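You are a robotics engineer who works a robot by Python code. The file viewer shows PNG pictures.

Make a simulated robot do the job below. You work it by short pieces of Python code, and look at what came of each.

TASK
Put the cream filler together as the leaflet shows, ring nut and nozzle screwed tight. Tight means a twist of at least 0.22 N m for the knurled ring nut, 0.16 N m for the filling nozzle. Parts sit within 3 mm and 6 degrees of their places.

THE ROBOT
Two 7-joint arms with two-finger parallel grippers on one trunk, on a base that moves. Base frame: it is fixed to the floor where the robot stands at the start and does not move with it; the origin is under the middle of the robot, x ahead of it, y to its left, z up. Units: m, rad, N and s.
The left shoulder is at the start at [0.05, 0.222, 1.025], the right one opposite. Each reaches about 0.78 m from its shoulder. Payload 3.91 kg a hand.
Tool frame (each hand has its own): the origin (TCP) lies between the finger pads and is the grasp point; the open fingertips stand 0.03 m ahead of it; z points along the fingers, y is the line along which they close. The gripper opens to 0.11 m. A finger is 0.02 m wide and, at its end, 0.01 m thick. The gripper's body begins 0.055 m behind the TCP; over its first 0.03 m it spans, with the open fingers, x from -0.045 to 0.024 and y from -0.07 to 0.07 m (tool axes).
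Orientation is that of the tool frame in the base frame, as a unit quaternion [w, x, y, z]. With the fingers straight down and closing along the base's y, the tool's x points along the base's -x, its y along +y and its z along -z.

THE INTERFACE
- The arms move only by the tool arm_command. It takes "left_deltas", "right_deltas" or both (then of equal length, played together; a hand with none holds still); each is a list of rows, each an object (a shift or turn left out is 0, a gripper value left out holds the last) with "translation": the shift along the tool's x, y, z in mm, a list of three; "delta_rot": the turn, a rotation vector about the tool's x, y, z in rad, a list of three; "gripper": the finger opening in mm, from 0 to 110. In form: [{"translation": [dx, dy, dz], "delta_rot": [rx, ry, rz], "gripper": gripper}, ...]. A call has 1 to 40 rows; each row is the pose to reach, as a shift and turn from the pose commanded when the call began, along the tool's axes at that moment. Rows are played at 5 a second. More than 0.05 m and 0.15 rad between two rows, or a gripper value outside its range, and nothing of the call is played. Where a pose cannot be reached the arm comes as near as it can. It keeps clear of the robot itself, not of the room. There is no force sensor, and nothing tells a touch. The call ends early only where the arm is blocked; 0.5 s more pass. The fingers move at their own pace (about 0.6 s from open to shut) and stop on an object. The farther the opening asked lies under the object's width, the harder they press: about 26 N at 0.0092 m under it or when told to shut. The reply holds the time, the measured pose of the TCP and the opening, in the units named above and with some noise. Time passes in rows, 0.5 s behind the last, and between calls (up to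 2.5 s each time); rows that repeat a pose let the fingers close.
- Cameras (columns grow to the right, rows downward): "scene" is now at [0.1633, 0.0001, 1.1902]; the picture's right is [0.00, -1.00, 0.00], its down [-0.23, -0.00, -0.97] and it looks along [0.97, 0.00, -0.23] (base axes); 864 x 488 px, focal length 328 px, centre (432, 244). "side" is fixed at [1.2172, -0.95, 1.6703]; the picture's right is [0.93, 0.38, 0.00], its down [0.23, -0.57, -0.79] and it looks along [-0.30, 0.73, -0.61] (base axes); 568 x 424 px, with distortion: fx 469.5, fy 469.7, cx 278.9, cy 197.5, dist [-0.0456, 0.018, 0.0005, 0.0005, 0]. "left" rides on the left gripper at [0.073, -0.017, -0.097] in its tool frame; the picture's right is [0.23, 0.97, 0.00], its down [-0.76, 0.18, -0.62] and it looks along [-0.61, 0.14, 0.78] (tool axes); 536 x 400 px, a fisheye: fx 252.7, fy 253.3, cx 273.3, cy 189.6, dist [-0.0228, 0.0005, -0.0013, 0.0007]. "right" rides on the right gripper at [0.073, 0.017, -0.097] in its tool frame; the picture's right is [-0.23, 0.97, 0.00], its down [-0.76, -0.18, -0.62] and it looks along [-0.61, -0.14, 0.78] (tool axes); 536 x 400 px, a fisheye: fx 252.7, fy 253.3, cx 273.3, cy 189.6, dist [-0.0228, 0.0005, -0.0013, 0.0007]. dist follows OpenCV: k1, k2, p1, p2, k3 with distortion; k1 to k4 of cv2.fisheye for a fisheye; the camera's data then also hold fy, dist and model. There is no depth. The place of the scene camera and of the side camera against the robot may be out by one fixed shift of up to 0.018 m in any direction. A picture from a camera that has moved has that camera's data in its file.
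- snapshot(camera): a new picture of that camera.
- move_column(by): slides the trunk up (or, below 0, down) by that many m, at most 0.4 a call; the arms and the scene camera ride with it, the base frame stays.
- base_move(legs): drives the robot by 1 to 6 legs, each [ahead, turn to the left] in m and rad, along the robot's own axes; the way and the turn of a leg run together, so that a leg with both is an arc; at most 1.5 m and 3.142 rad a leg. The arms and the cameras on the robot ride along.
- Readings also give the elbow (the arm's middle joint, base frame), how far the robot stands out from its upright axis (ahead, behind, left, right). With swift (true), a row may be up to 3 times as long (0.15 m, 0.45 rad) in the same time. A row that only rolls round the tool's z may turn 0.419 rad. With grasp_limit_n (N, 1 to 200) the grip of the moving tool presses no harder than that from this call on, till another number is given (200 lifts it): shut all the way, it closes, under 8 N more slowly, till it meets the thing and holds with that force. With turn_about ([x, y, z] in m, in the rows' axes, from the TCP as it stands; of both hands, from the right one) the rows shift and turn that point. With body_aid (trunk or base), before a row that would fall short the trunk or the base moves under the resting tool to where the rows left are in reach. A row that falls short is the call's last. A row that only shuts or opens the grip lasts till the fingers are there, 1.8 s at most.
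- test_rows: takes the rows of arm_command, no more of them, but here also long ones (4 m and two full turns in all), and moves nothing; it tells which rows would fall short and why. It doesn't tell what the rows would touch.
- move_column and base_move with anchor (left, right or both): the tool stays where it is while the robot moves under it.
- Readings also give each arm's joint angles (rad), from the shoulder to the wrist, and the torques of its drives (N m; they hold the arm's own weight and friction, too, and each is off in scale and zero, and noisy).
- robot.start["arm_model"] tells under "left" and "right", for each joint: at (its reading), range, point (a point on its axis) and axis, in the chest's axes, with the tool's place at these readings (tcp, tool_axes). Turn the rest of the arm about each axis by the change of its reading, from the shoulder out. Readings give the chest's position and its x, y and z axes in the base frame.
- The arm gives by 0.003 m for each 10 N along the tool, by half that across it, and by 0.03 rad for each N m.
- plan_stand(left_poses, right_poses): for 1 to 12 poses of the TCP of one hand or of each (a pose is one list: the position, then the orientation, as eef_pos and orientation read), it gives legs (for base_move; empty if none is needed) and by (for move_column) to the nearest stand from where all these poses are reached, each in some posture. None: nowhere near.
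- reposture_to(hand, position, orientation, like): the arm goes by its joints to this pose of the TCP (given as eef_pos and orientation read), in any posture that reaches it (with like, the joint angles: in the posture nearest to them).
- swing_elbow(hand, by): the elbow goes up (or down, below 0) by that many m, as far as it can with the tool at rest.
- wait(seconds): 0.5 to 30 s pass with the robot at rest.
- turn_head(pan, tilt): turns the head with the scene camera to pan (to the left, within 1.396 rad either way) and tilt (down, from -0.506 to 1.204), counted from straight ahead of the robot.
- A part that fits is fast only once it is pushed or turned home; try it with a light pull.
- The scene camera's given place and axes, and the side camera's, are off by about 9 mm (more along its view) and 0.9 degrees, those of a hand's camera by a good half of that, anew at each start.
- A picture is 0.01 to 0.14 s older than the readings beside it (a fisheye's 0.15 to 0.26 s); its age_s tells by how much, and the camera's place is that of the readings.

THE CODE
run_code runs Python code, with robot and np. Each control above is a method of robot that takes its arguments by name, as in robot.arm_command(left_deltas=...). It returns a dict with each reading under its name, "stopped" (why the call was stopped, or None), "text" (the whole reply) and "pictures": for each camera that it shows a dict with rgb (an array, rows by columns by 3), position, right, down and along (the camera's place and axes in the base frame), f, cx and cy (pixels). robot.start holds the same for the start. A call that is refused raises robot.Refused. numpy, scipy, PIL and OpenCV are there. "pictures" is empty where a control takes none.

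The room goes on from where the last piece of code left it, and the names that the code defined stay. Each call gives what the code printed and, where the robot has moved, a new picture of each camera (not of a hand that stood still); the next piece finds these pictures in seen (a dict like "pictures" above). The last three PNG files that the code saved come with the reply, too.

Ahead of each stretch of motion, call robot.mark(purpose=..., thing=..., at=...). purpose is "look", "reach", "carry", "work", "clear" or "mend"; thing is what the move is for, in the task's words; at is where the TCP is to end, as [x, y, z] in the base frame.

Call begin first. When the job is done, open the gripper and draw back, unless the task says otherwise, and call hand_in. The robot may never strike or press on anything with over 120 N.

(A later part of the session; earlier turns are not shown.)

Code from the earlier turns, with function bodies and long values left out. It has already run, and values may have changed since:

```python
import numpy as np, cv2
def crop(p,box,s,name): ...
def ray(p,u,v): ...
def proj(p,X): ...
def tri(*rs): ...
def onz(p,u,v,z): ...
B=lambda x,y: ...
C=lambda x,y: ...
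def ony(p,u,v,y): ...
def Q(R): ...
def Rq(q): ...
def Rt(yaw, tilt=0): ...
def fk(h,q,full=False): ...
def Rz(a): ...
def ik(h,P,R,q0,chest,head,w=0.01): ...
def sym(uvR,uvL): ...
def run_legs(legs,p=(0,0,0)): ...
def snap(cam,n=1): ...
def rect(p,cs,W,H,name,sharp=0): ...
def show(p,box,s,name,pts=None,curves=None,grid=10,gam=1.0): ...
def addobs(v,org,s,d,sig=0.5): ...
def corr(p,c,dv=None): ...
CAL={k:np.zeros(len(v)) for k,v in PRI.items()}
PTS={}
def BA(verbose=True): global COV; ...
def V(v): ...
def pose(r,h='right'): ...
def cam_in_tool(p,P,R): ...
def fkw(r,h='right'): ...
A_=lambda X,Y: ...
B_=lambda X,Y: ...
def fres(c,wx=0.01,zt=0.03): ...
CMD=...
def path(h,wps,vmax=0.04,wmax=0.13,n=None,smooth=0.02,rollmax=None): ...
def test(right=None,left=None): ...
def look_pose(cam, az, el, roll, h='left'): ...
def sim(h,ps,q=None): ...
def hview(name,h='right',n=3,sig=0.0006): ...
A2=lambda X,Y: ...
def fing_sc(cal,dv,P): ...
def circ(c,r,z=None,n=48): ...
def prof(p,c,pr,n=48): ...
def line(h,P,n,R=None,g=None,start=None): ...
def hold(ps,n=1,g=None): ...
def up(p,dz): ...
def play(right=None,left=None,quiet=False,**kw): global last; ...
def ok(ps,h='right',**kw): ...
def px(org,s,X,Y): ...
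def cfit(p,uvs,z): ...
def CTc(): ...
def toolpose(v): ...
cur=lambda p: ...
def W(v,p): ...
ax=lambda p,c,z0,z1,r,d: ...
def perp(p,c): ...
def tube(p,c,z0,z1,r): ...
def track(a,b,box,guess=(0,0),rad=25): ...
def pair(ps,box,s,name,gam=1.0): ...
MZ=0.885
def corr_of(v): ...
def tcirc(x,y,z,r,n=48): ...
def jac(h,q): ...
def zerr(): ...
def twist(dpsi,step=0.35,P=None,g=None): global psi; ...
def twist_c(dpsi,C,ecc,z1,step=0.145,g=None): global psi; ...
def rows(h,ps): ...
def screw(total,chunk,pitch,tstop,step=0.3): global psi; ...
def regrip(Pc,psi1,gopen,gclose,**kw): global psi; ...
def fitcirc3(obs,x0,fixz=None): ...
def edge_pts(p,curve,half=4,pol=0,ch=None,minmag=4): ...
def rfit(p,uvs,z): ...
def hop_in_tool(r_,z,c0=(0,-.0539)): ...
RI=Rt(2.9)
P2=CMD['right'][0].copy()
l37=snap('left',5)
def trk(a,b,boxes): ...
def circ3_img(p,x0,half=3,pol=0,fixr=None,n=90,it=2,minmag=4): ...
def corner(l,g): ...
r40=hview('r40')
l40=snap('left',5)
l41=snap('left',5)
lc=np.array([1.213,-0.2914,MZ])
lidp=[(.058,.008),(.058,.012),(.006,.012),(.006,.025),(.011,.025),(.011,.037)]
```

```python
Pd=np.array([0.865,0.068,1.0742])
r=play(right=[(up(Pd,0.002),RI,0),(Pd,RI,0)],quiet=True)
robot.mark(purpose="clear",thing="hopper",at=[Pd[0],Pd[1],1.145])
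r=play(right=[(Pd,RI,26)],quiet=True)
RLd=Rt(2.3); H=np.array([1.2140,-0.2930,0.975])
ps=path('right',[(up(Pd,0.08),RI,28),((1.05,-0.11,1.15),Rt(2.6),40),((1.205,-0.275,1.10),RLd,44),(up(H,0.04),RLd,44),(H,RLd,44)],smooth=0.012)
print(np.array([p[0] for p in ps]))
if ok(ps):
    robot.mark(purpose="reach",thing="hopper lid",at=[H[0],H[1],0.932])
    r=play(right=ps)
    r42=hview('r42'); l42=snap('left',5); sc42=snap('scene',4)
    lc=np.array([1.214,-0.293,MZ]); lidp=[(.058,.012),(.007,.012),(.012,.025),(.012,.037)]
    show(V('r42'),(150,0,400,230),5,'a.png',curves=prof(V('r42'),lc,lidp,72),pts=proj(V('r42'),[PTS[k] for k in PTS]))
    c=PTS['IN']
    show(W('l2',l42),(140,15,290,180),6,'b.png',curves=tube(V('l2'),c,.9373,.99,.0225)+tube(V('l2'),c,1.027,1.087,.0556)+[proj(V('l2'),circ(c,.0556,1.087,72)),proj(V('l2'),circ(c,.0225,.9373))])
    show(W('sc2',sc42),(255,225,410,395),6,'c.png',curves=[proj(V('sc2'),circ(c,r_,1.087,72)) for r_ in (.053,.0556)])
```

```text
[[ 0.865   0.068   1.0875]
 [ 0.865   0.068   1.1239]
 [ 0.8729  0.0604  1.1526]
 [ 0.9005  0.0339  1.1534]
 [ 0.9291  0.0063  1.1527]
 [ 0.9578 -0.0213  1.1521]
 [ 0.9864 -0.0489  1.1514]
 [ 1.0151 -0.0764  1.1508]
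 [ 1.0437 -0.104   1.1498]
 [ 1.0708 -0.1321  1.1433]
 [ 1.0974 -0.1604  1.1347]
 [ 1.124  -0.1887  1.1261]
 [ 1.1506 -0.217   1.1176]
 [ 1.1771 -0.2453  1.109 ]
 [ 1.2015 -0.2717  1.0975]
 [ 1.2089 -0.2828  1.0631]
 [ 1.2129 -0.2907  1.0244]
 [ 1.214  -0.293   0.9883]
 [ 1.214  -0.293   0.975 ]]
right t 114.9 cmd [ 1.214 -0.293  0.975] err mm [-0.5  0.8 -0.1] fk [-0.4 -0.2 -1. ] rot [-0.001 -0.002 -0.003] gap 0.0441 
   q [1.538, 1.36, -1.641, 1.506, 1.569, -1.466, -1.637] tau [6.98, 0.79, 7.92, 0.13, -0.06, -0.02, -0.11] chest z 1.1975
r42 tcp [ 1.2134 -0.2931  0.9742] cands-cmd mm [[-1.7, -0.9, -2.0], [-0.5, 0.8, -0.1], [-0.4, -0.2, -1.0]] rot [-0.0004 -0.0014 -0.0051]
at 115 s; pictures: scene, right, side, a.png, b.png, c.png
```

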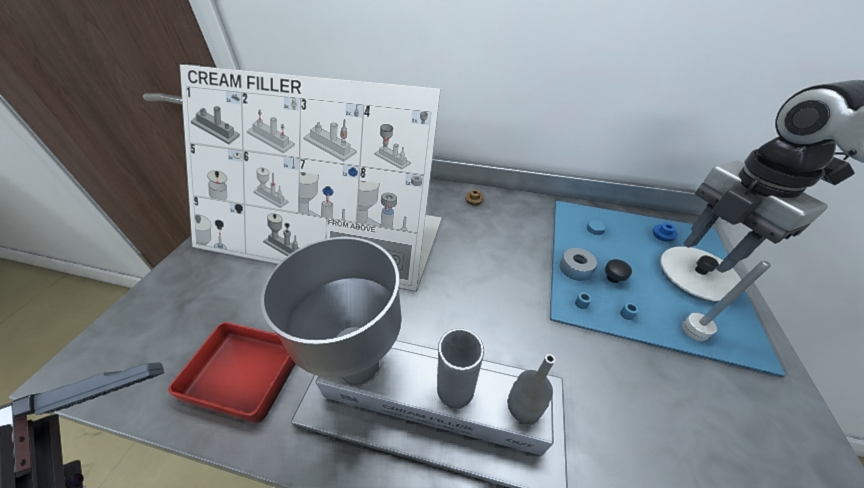

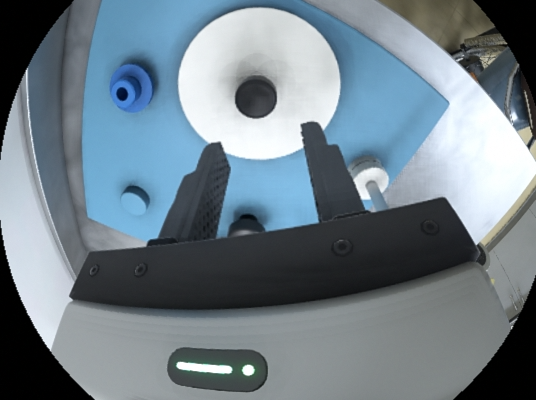

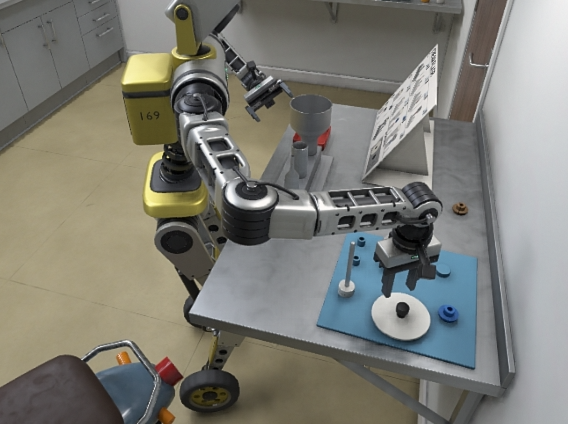

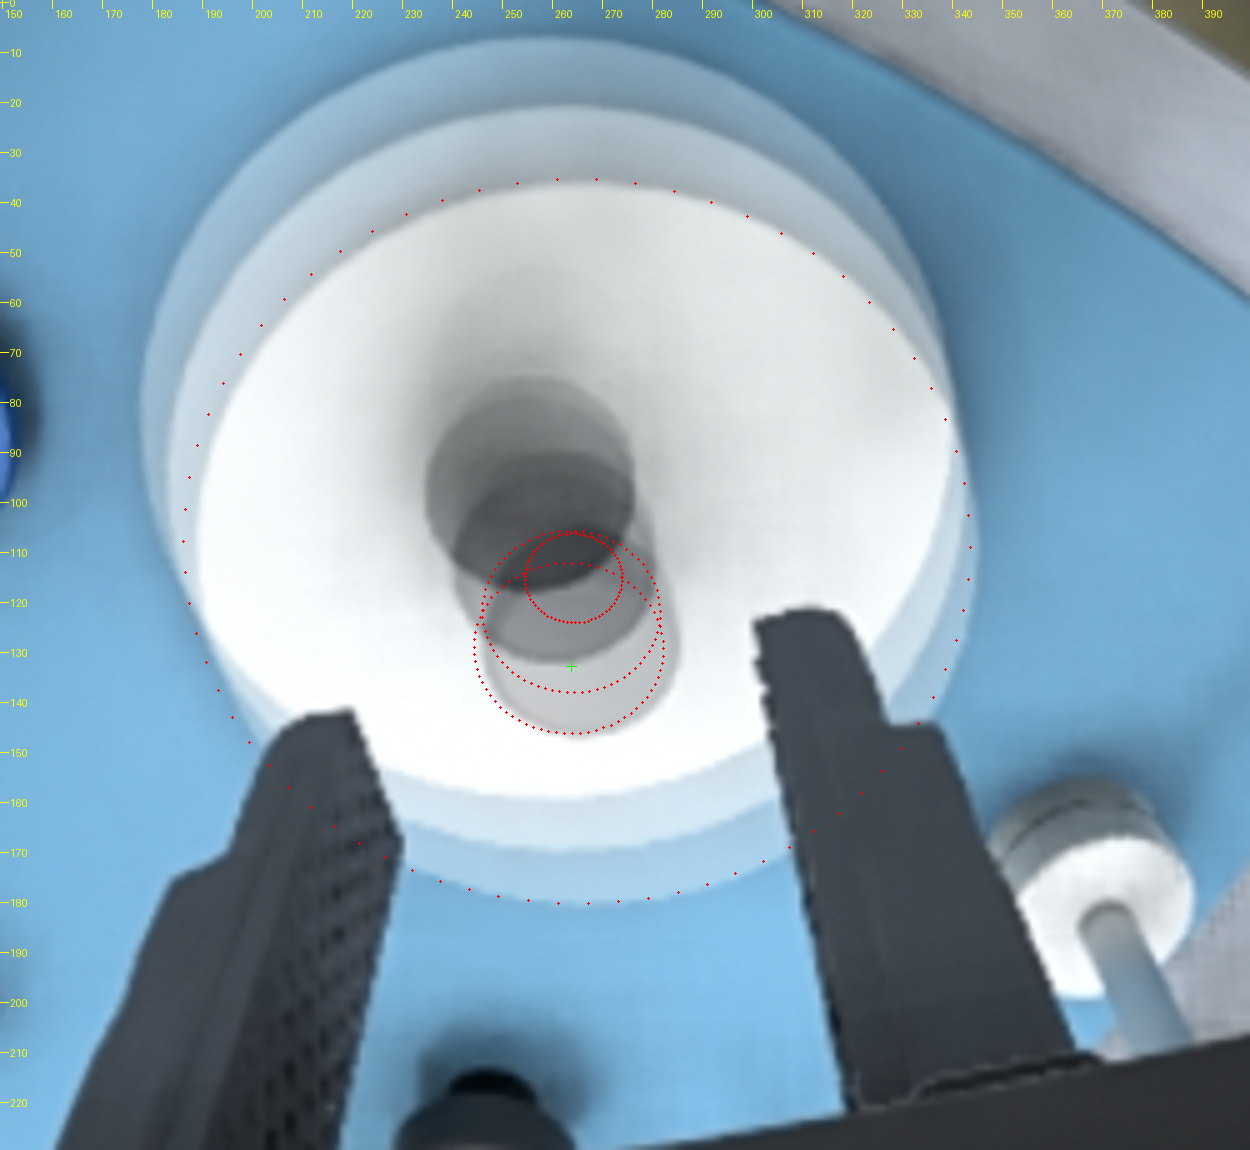

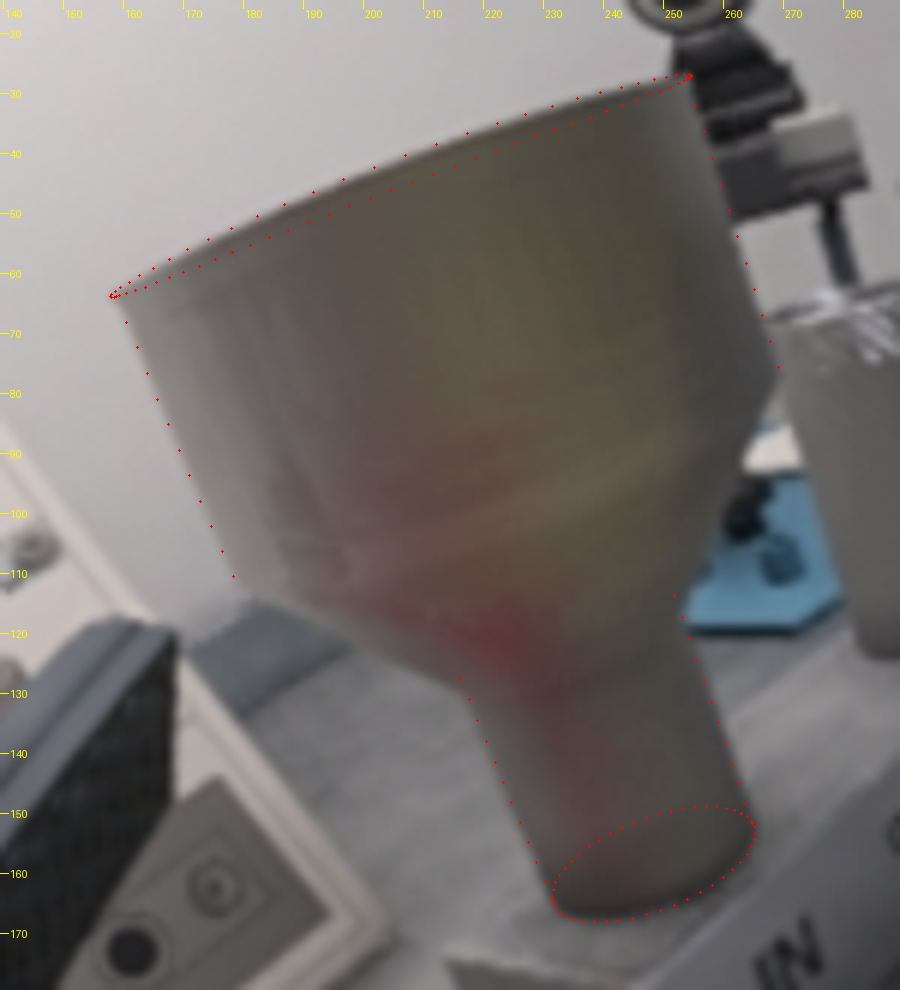

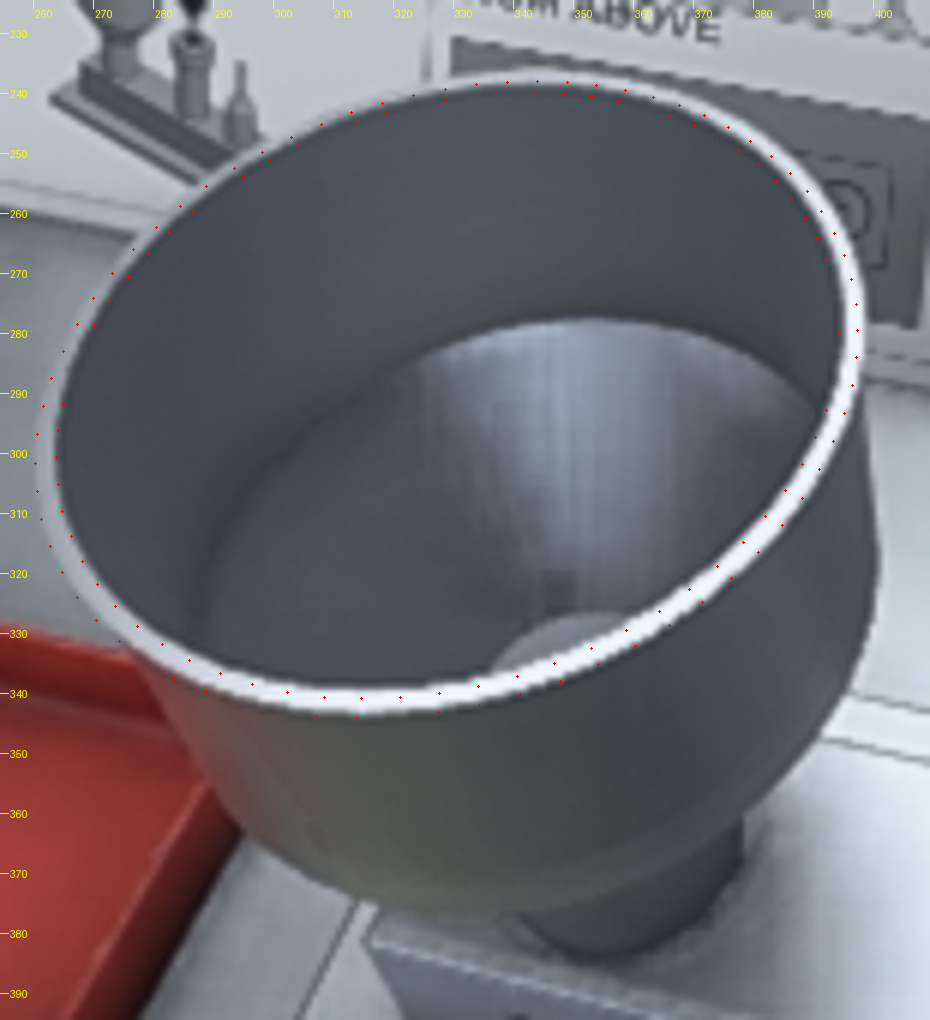

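```python
fr=[snap('right') for i in range(4)]
for f in fr:
    p=corr(dict(r42,rgb=f['rgb']),CAL['right'])
    c0=onz(p,259,84,0.897); x,a,b=circ3_img(p,np.r_[c0,.058],14,-1,.058,minmag=15,it=3); print(x,a,b,f['age_s'])
pair([fr[0],fr[-1]],(100,0,400,240),2.5,'a.png')
```

```text
[ 1.2274 -0.3084  0.8954  0.058 ] 83 84 0.174
[ 1.2274 -0.3084  0.8954  0.058 ] 82 84 0.174
[ 1.2274 -0.3084  0.8955  0.058 ] 82 84 0.174
[ 1.2274 -0.3084  0.8955  0.058 ] 83 84 0.174
at 115 s; pictures: a.png
```

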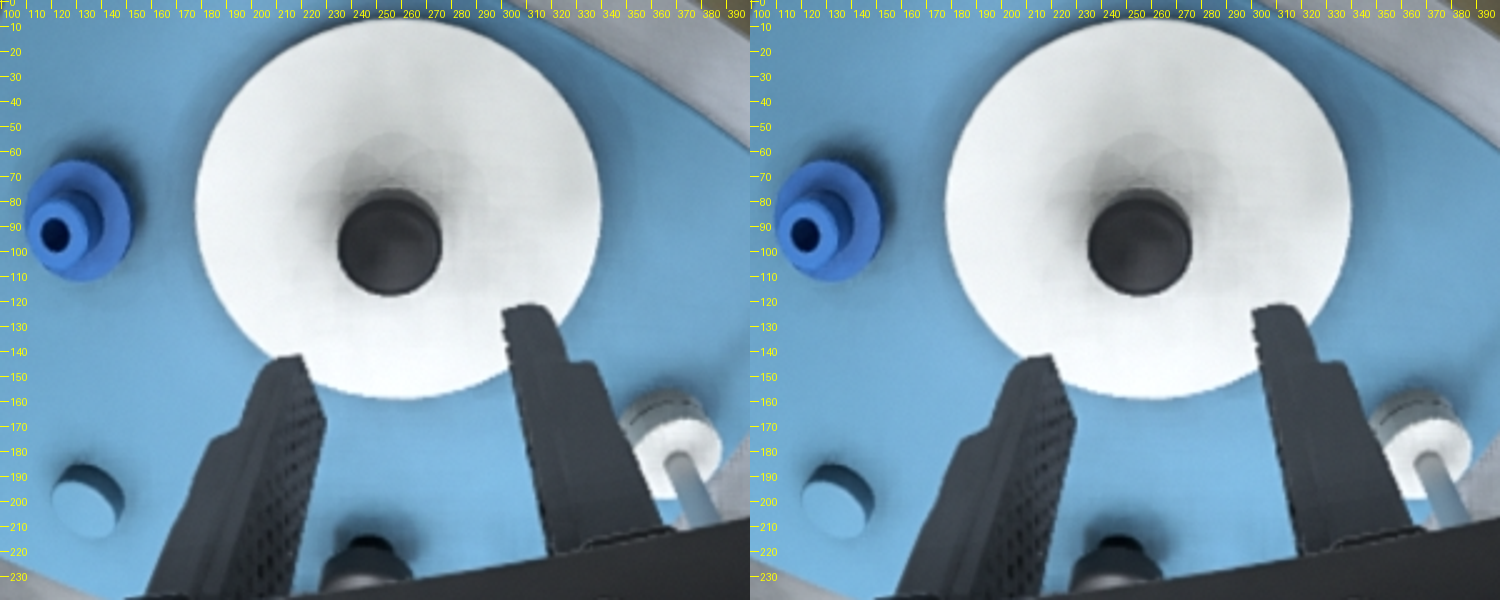

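```python
r42['rgb']=np.mean([f['rgb'] for f in fr],0).astype(np.uint8)
G=CMD['right'][0]+[1.2274-r42['tcp'][0],-0.3084-r42['tcp'][1],0]; G[2]=0.932; print(G)
P0_=CMD['right'][0]
ps=[(P0_+(G-P0_)*[.5,.5,.1],RLd,44),(P0_+(G-P0_)*[.95,.95,.4],RLd,44),(up(G,0.008),RLd,44),(G,RLd,44)]
r=play(right=ps); r43=hview('r43',n=1); r43b=snap('right',3)
def lid_in_tool(r_,z,c0=(0,0),half=6):
    p=CTc(); p['rgb']=r_['rgb']; return circ3_img(p,[c0[0],c0[1],z,.058],half,-1,.058,minmag=10)
print(lid_in_tool(r43,0.035),lid_in_tool(r43b,0.035))
```

```text
[ 1.228  -0.3083  0.932 ]
right t 116.4 cmd [ 1.228  -0.3083  0.932 ] err mm [-1.8 -1.9  0.4] fk [-0.6 -0.1 -1.4] rot [-0.001 -0.002 -0.003] gap 0.0441 
   q [1.506, 1.321, -1.747, 1.388, 1.599, -1.332, -1.721] tau [6.59, 1.21, 7.75, 0.45, -0.03, -0.04, -0.05] chest z 1.1974
r43 tcp [ 1.227  -0.309   0.9317] cands-cmd mm [[-1.8, -0.9, -0.3], [-1.8, -1.9, 0.4], [-0.6, -0.1, -1.4]] rot [ 0.0005 -0.0008 -0.0069]
(array([ 0.0079, -0.0014,  0.0353,  0.058 ]), 75, 76) (array([ 0.0079, -0.0014,  0.0355,  0.058 ]), 72, 76)
at 116 s; pictures: scene, right, side
```

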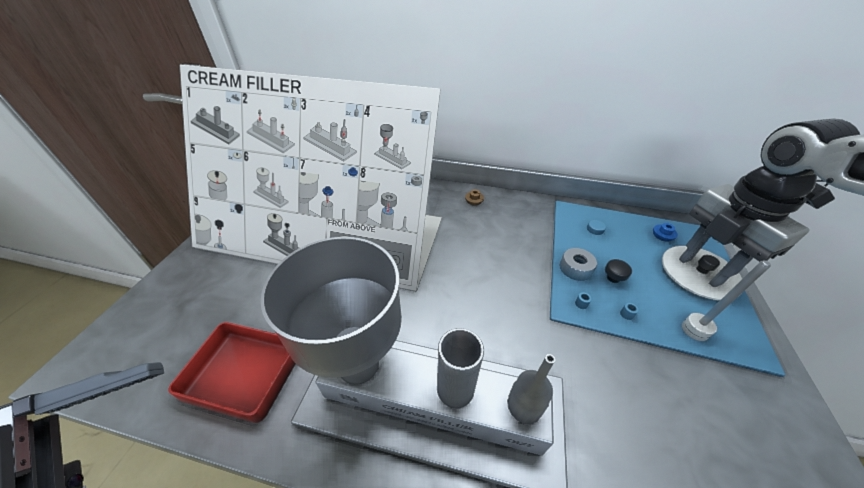

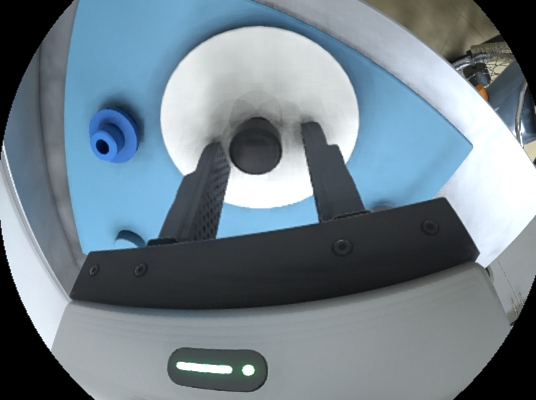

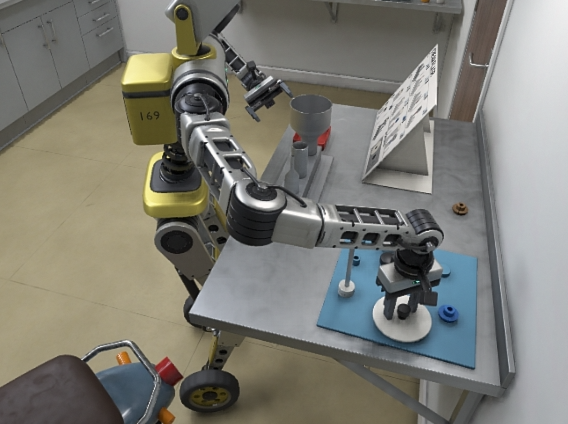

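```python
G=CMD['right'][0]+RLd@[0.0086,-0.0014,0.0005]
r=play(right=[(G,RLd,40),(G,RLd,40)]); r44=hview('r44',n=2); x,a,b=lid_in_tool(r44,0.035); print(x,a,b)
if np.hypot(x[0]+.0007,x[1])<0.003:
    r=play(right=hold((G,RLd,8),2)); r45=hview('r45',n=2); print(lid_in_tool(r45,0.035))
```

```text
right t 116.9 cmd [ 1.2348 -0.3138  0.9315] err mm [-2.5 -0.8 -1. ] fk [-0.3 -0.1 -1.8] rot [ 0.     0.    -0.005] gap 0.0401 
   q [1.499, 1.309, -1.742, 1.344, 1.607, -1.33, -1.752] tau [7.15, 1.0, 7.46, 0.28, -0.06, 0.1, -0.03] chest z 1.1974
r44 tcp [ 1.2338 -0.3147  0.9306] cands-cmd mm [[-1.2, -2.5, -0.9], [-2.5, -0.8, -1.0], [-0.3, -0.1, -1.8]] rot [ 0.0014 -0.0005 -0.0039]
[0.0006 0.0007 0.0351 0.058 ] 74 73
right t 117.7 cmd [ 1.2348 -0.3138  0.9315] err mm [-1.3 -0.7 -1.1] fk [-1.   0.2 -1.8] rot [ 0.     0.    -0.005] gap 0.0245 
   q [1.499, 1.309, -1.742, 1.346, 1.607, -1.332, -1.752] tau [7.12, 0.78, 7.69, -0.12, -0.01, 0.13, -0.09] chest z 1.1974
r45 tcp [ 1.2339 -0.3143  0.9304] cands-cmd mm [[-1.3, -1.5, -1.6], [-1.3, -0.7, -1.1], [-1.0, 0.2, -1.8]] rot [ 0.0022 -0.0006 -0.0036]
(array([-0.0004, -0.0002,  0.0346,  0.058 ]), 63, 74)
at 118 s; pictures: scene, right, side
```

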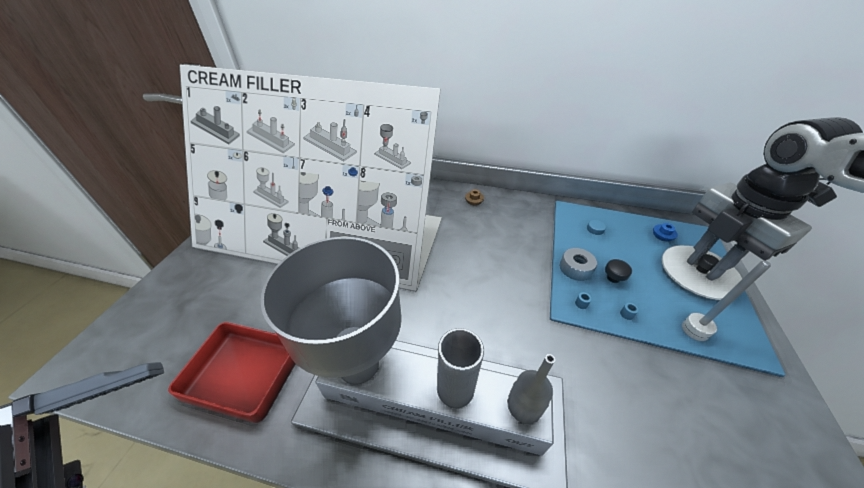

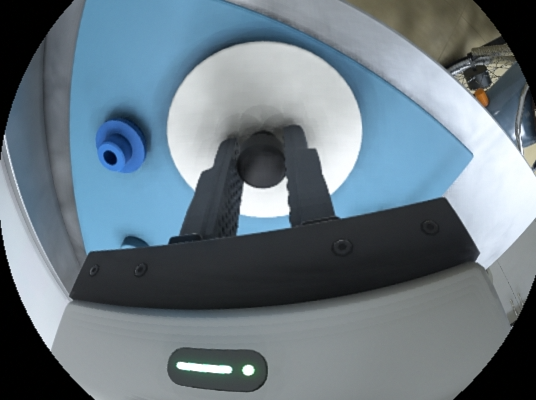

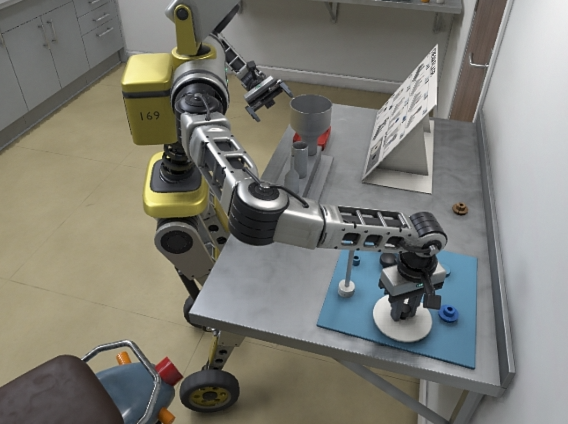

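```python
H=np.array([0.8778,0.1196,1.145])
sv=CMD['right']; CMD['right']=[up(G,0.008),RLd,8]
ps=[(up(G,0.008),RLd,8)]+path('right',[(up(G,0.07),RLd,8),((1.20,-0.25,1.125),Rt(2.35),8),((1.03,-0.05,1.185),Rt(2.6),8),((0.892,0.104,1.185),Rt(2.85),8),(H,RI,8)],smooth=0.015); CMD['right']=sv
robot.mark(purpose="carry",thing="lid onto the hopper",at=[H[0],H[1],1.126])
if ok(ps):
    r=play(right=ps)
    r46=hview('r46'); l46=snap('left',5); sc46=snap('scene',3); sd46=snap('side',4)
    print(lid_in_tool(r46,0.035))
    c=PTS['IN']
    show(W('l2',l46),(135,0,275,90),10,'a.png',curves=tube(V('l2'),c,1.06,1.087,.0556)+tube(V('l2'),c,1.1,1.115,.058)+tube(V('l2'),c,1.09,1.1,.052))
    show(W('sc2',sc46),(235,200,415,365),6,'b.png',curves=[proj(V('sc2'),circ(c,r_,z,72)) for r_,z in ((.058,1.11),(.0556,1.087))])
    show(r46,(150,15,380,230),5,'c.png',curves=[proj(V('r46'),circ(c,.0556,z,72)) for z in (1.087,1.027)],pts=proj(V('r46'),[PTS[k] for k in PTS]))
```

```text
right t 122.4 cmd [0.8778 0.1196 1.145 ] err mm [-1.3  0.6 -0.2] fk [-1.2  1.5  1.8] rot [ 0.004 -0.    -0.005] gap 0.0245 
   q [1.962, 0.162, -1.506, 1.763, 1.972, -1.614, -0.759] tau [9.36, 1.63, 7.79, -1.14, 0.01, 0.05, -0.02] chest z 1.2009
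r46 tcp [0.8773 0.12   1.1454] cands-cmd mm [[0.6, -0.5, -0.0], [-1.3, 0.6, -0.2], [-1.2, 1.5, 1.8]] rot [ 0.0039 -0.0007 -0.0055]
(array([-0.0006, -0.0004,  0.0347,  0.058 ]), 64, 73)
at 122 s; pictures: scene, right, side, a.png, b.png, c.png
```

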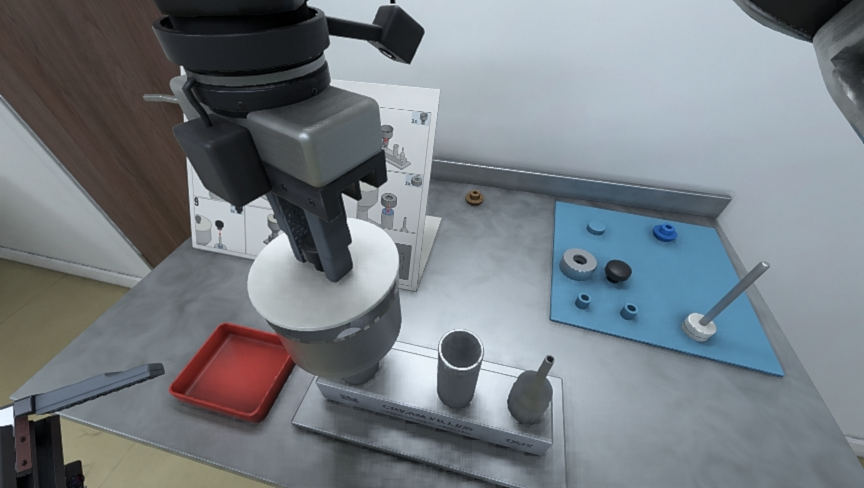

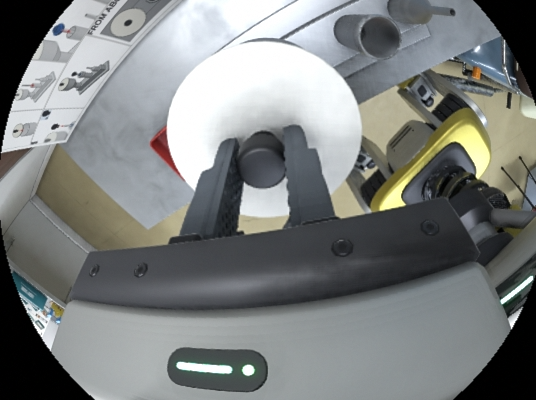

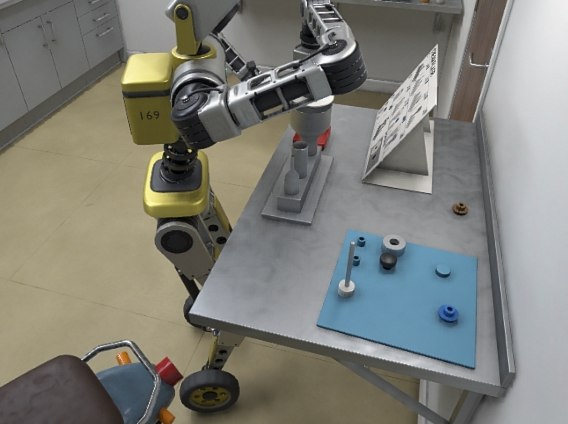

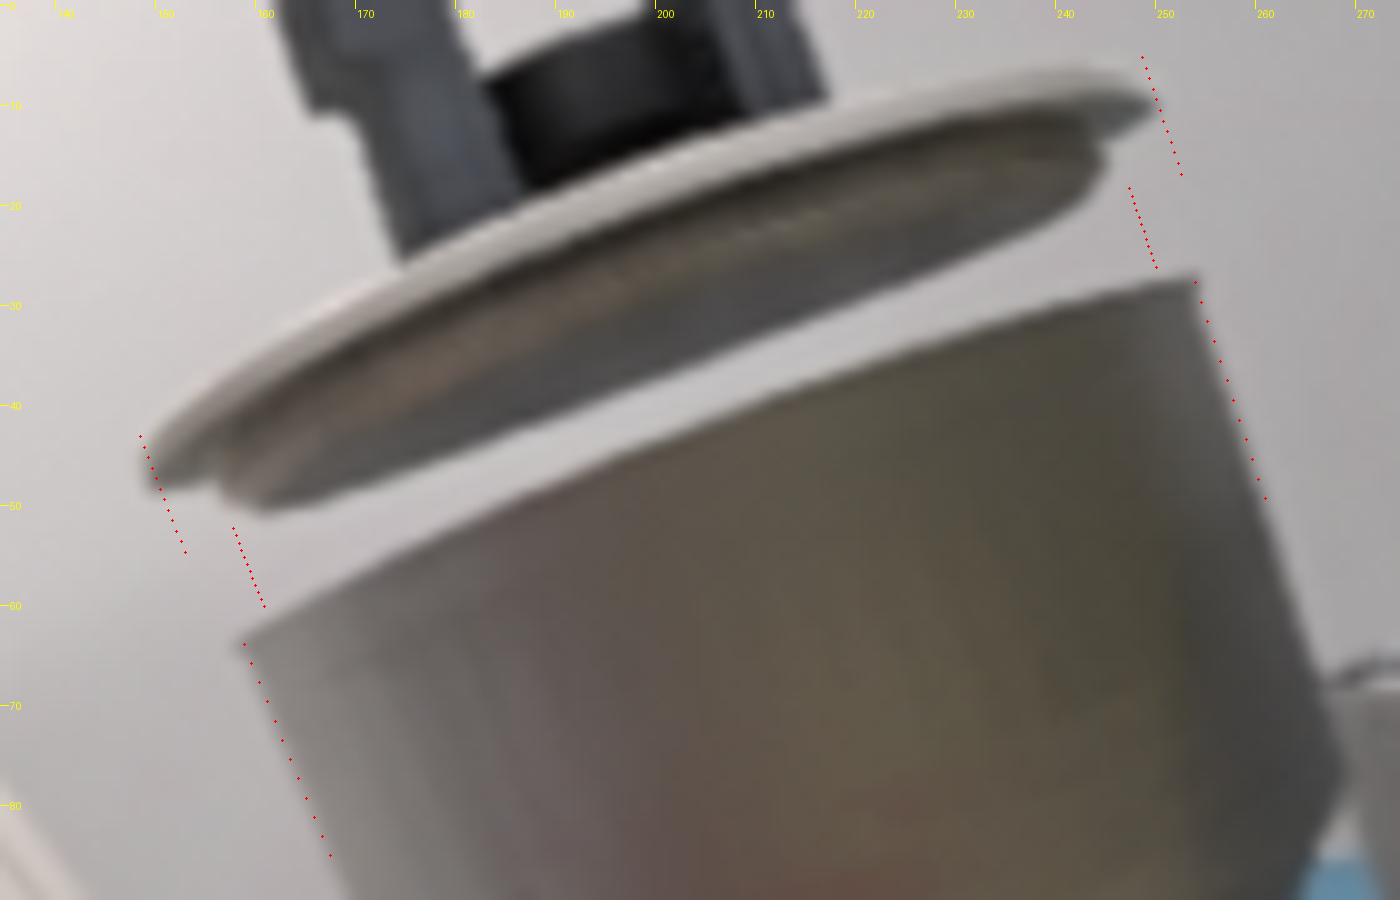

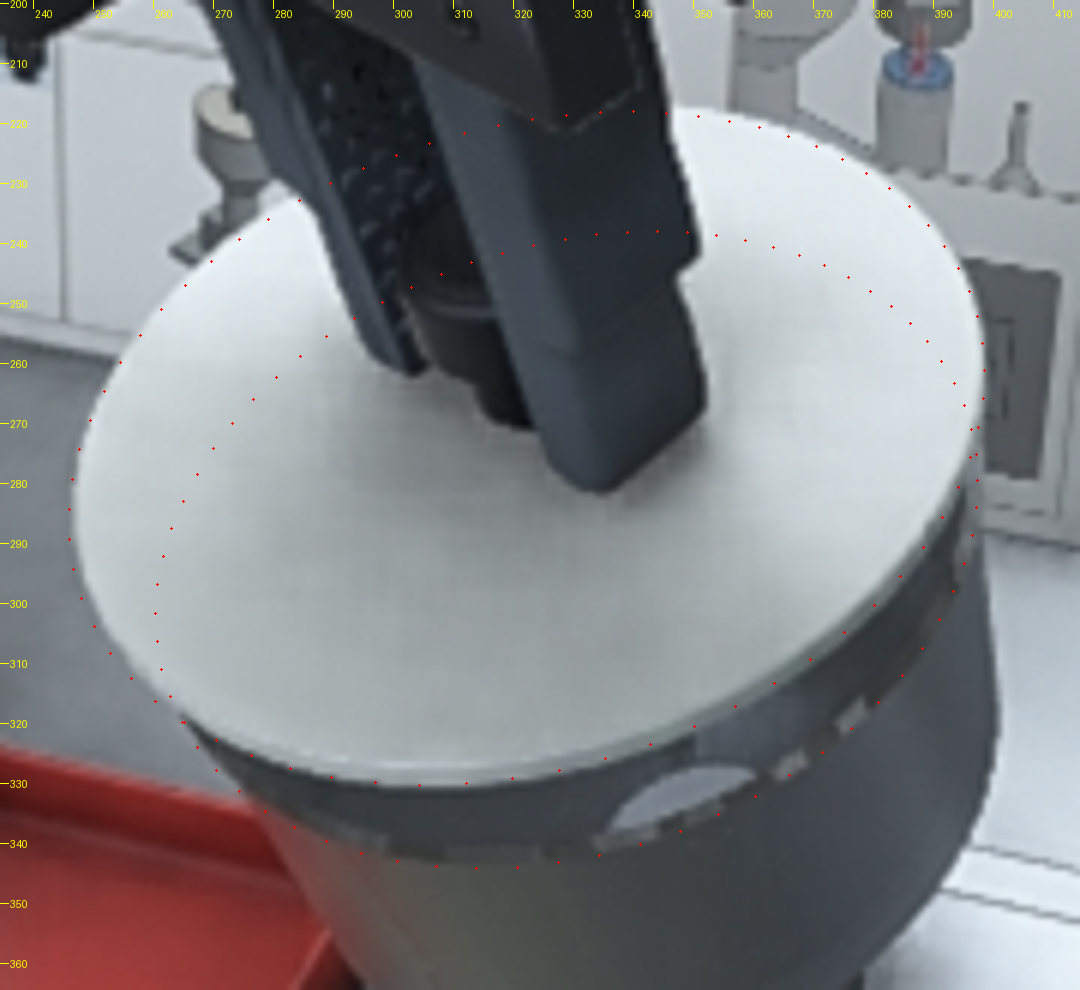

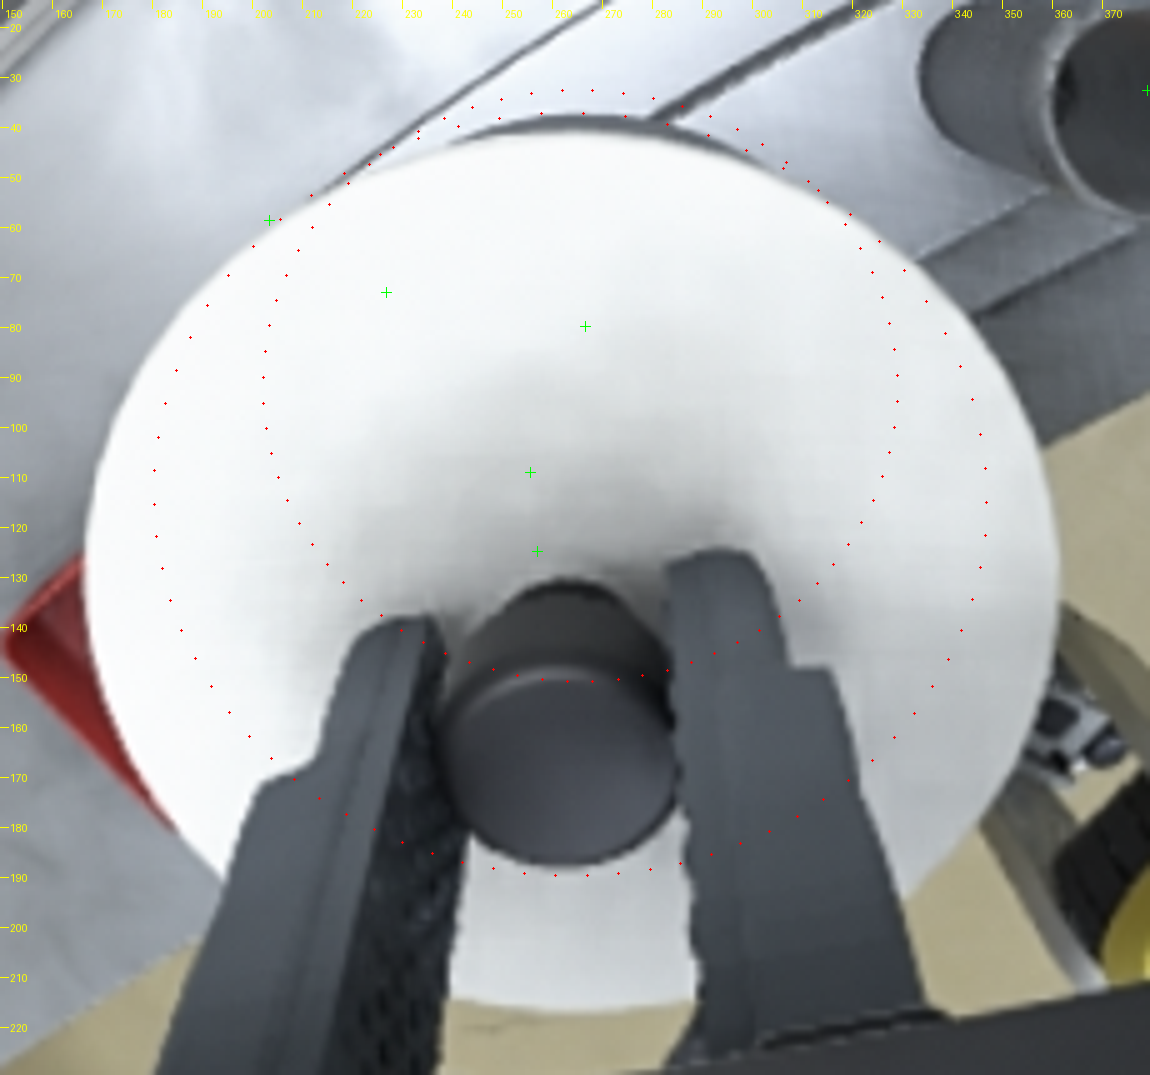

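```python
P1=CMD['right'][0].copy()
r=play(right=[(up(P1,-d),RI,8) for d in (0.005,0.011,0.016,0.020,0.023)]); l47=snap('left',5); sc47=snap('scene',3)
show(W('l2',l47),(135,0,275,90),10,'a.png',curves=tube(V('l2'),c,1.06,1.087,.0556)+tube(V('l2'),c,1.087,1.091,.058))
show(W('sc2',sc47),(235,200,415,365),5,'b.png',curves=[proj(V('sc2'),circ(c,r_,z,72)) for r_,z in ((.058,1.091),)])
```

```text
right t 123.8 cmd [0.8778 0.1196 1.122 ] err mm [-0.3  0.9  3.3] fk [-1.   1.3  4.5] rot [-0.002 -0.002 -0.001] gap 0.0245 
   q [1.925, 0.162, -1.532, 1.789, 1.932, -1.587, -0.754] tau [7.57, 1.55, 6.08, -0.56, -0.06, 0.15, -0.13] chest z 1.201
at 124 s; pictures: scene, right, side, a.png, b.png
```

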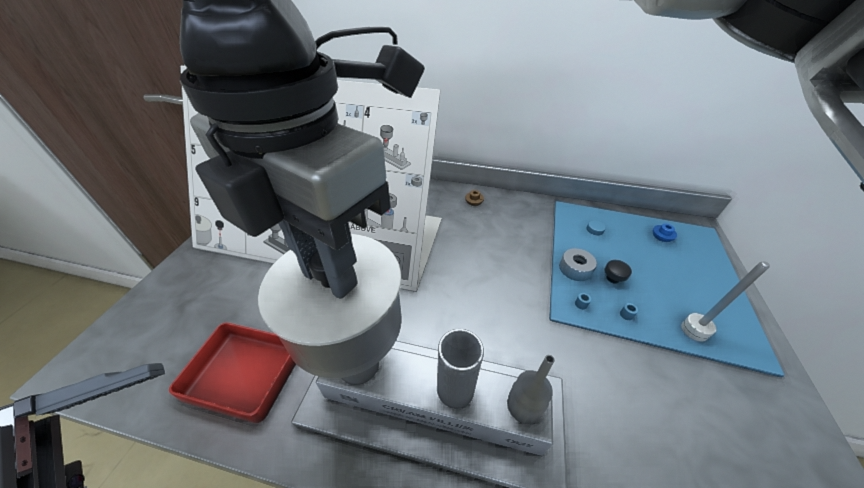

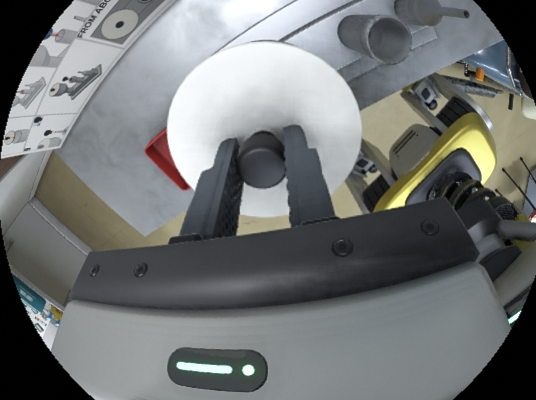

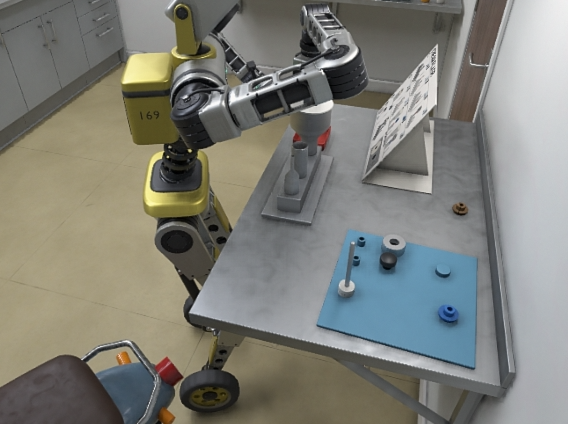

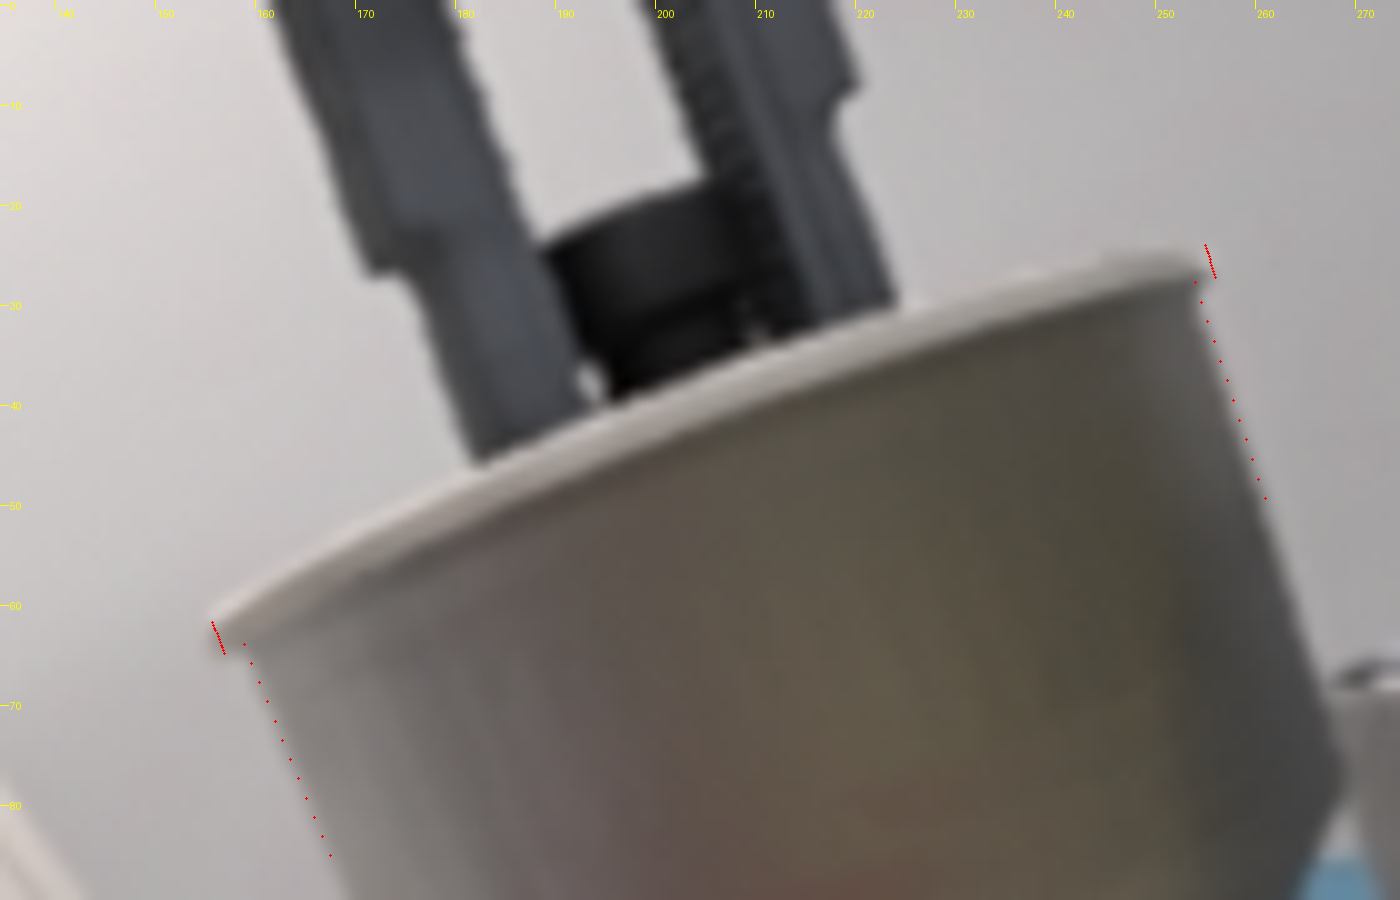

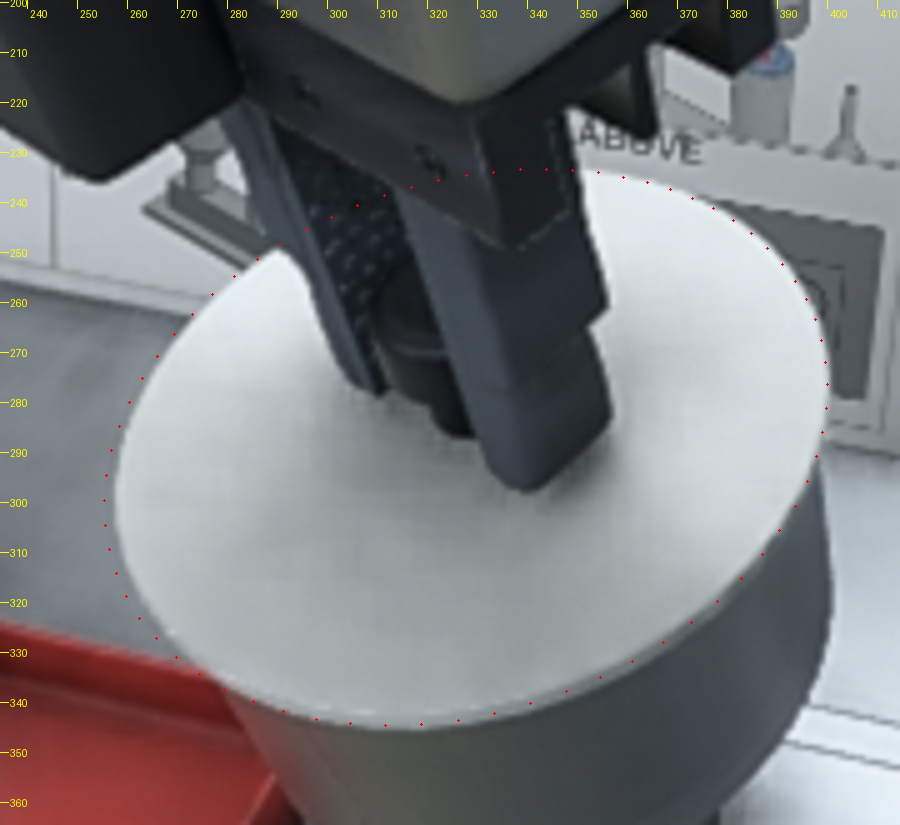

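```python
Pd=up(CMD['right'][0],0.003)
robot.mark(purpose="clear",thing="hopper lid",at=[Pd[0],Pd[1],1.17])
r=play(right=[(Pd,RI,8),(Pd,RI,42)],quiet=True)
RP=Rt(2.4); H=np.r_[PTS['rod'][:2],1.072]
ps=path('right',[(up(Pd,0.05),RI,42),((1.0,-0.08,1.18),Rt(2.65),38),(up(H,0.05)+[-0.01,0.018,0],RP,34),(H,RP,32)],smooth=0.012)
print(np.array([p[0] for p in ps]))
if ok(ps):
    robot.mark(purpose="reach",thing="piston",at=[H[0],H[1],1.02])
    r=play(right=ps)
    r48=hview('r48'); r48b=snap('right',3); l48=snap('left',5); sc48=snap('scene',4)
    pc=np.r_[PTS['rod'][:2],MZ]; pisp=[(.017,0),(.017,.02),(.0048,.02),(.0048,.1455)]
    show(W('r48',r48b),(200,30,330,170),7,'a.png',curves=prof(V('r48'),pc,pisp,36),pts=proj(V('r48'),[PTS[k] for k in PTS]))
    show(W('l2',l48),(135,0,345,180),5,'b.png')
```

```text
[[ 0.8778  0.1196  1.1379]
 [ 0.8799  0.1162  1.1694]
 [ 0.8971  0.088   1.1758]
 [ 0.9173  0.055   1.1766]
 [ 0.9375  0.022   1.1774]
 [ 0.9577 -0.011   1.1783]
 [ 0.9779 -0.044   1.1791]
 [ 0.9979 -0.077   1.179 ]
 [ 1.0161 -0.1099  1.1709]
 [ 1.0337 -0.1428  1.1608]
 [ 1.0514 -0.1757  1.1507]
 [ 1.0691 -0.2087  1.1407]
 [ 1.0867 -0.2416  1.1306]
 [ 1.1022 -0.2703  1.1151]
 [ 1.1094 -0.2833  1.0839]
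 [ 1.1118 -0.2876  1.072 ]]
right t 128.2 cmd [ 1.1118 -0.2876  1.072 ] err mm [-1.  -0.7 -0.2] fk [-1.8 -0.5  1.5] rot [ 0.004  0.005 -0.001] gap 0.0323 
   q [1.74, 1.59, -1.522, 1.962, 1.66, -1.775, -1.508] tau [4.83, -1.2, 7.63, 0.47, -0.02, -0.05, -0.02] chest z 1.2006
r48 tcp [ 1.1111 -0.2884  1.0724] cands-cmd mm [[-0.2, -1.8, 0.3], [-1.0, -0.7, -0.2], [-1.8, -0.5, 1.5]] rot [ 0.0024  0.006  -0.0016]
at 128 s; pictures: scene, right, side, a.png, b.png
```

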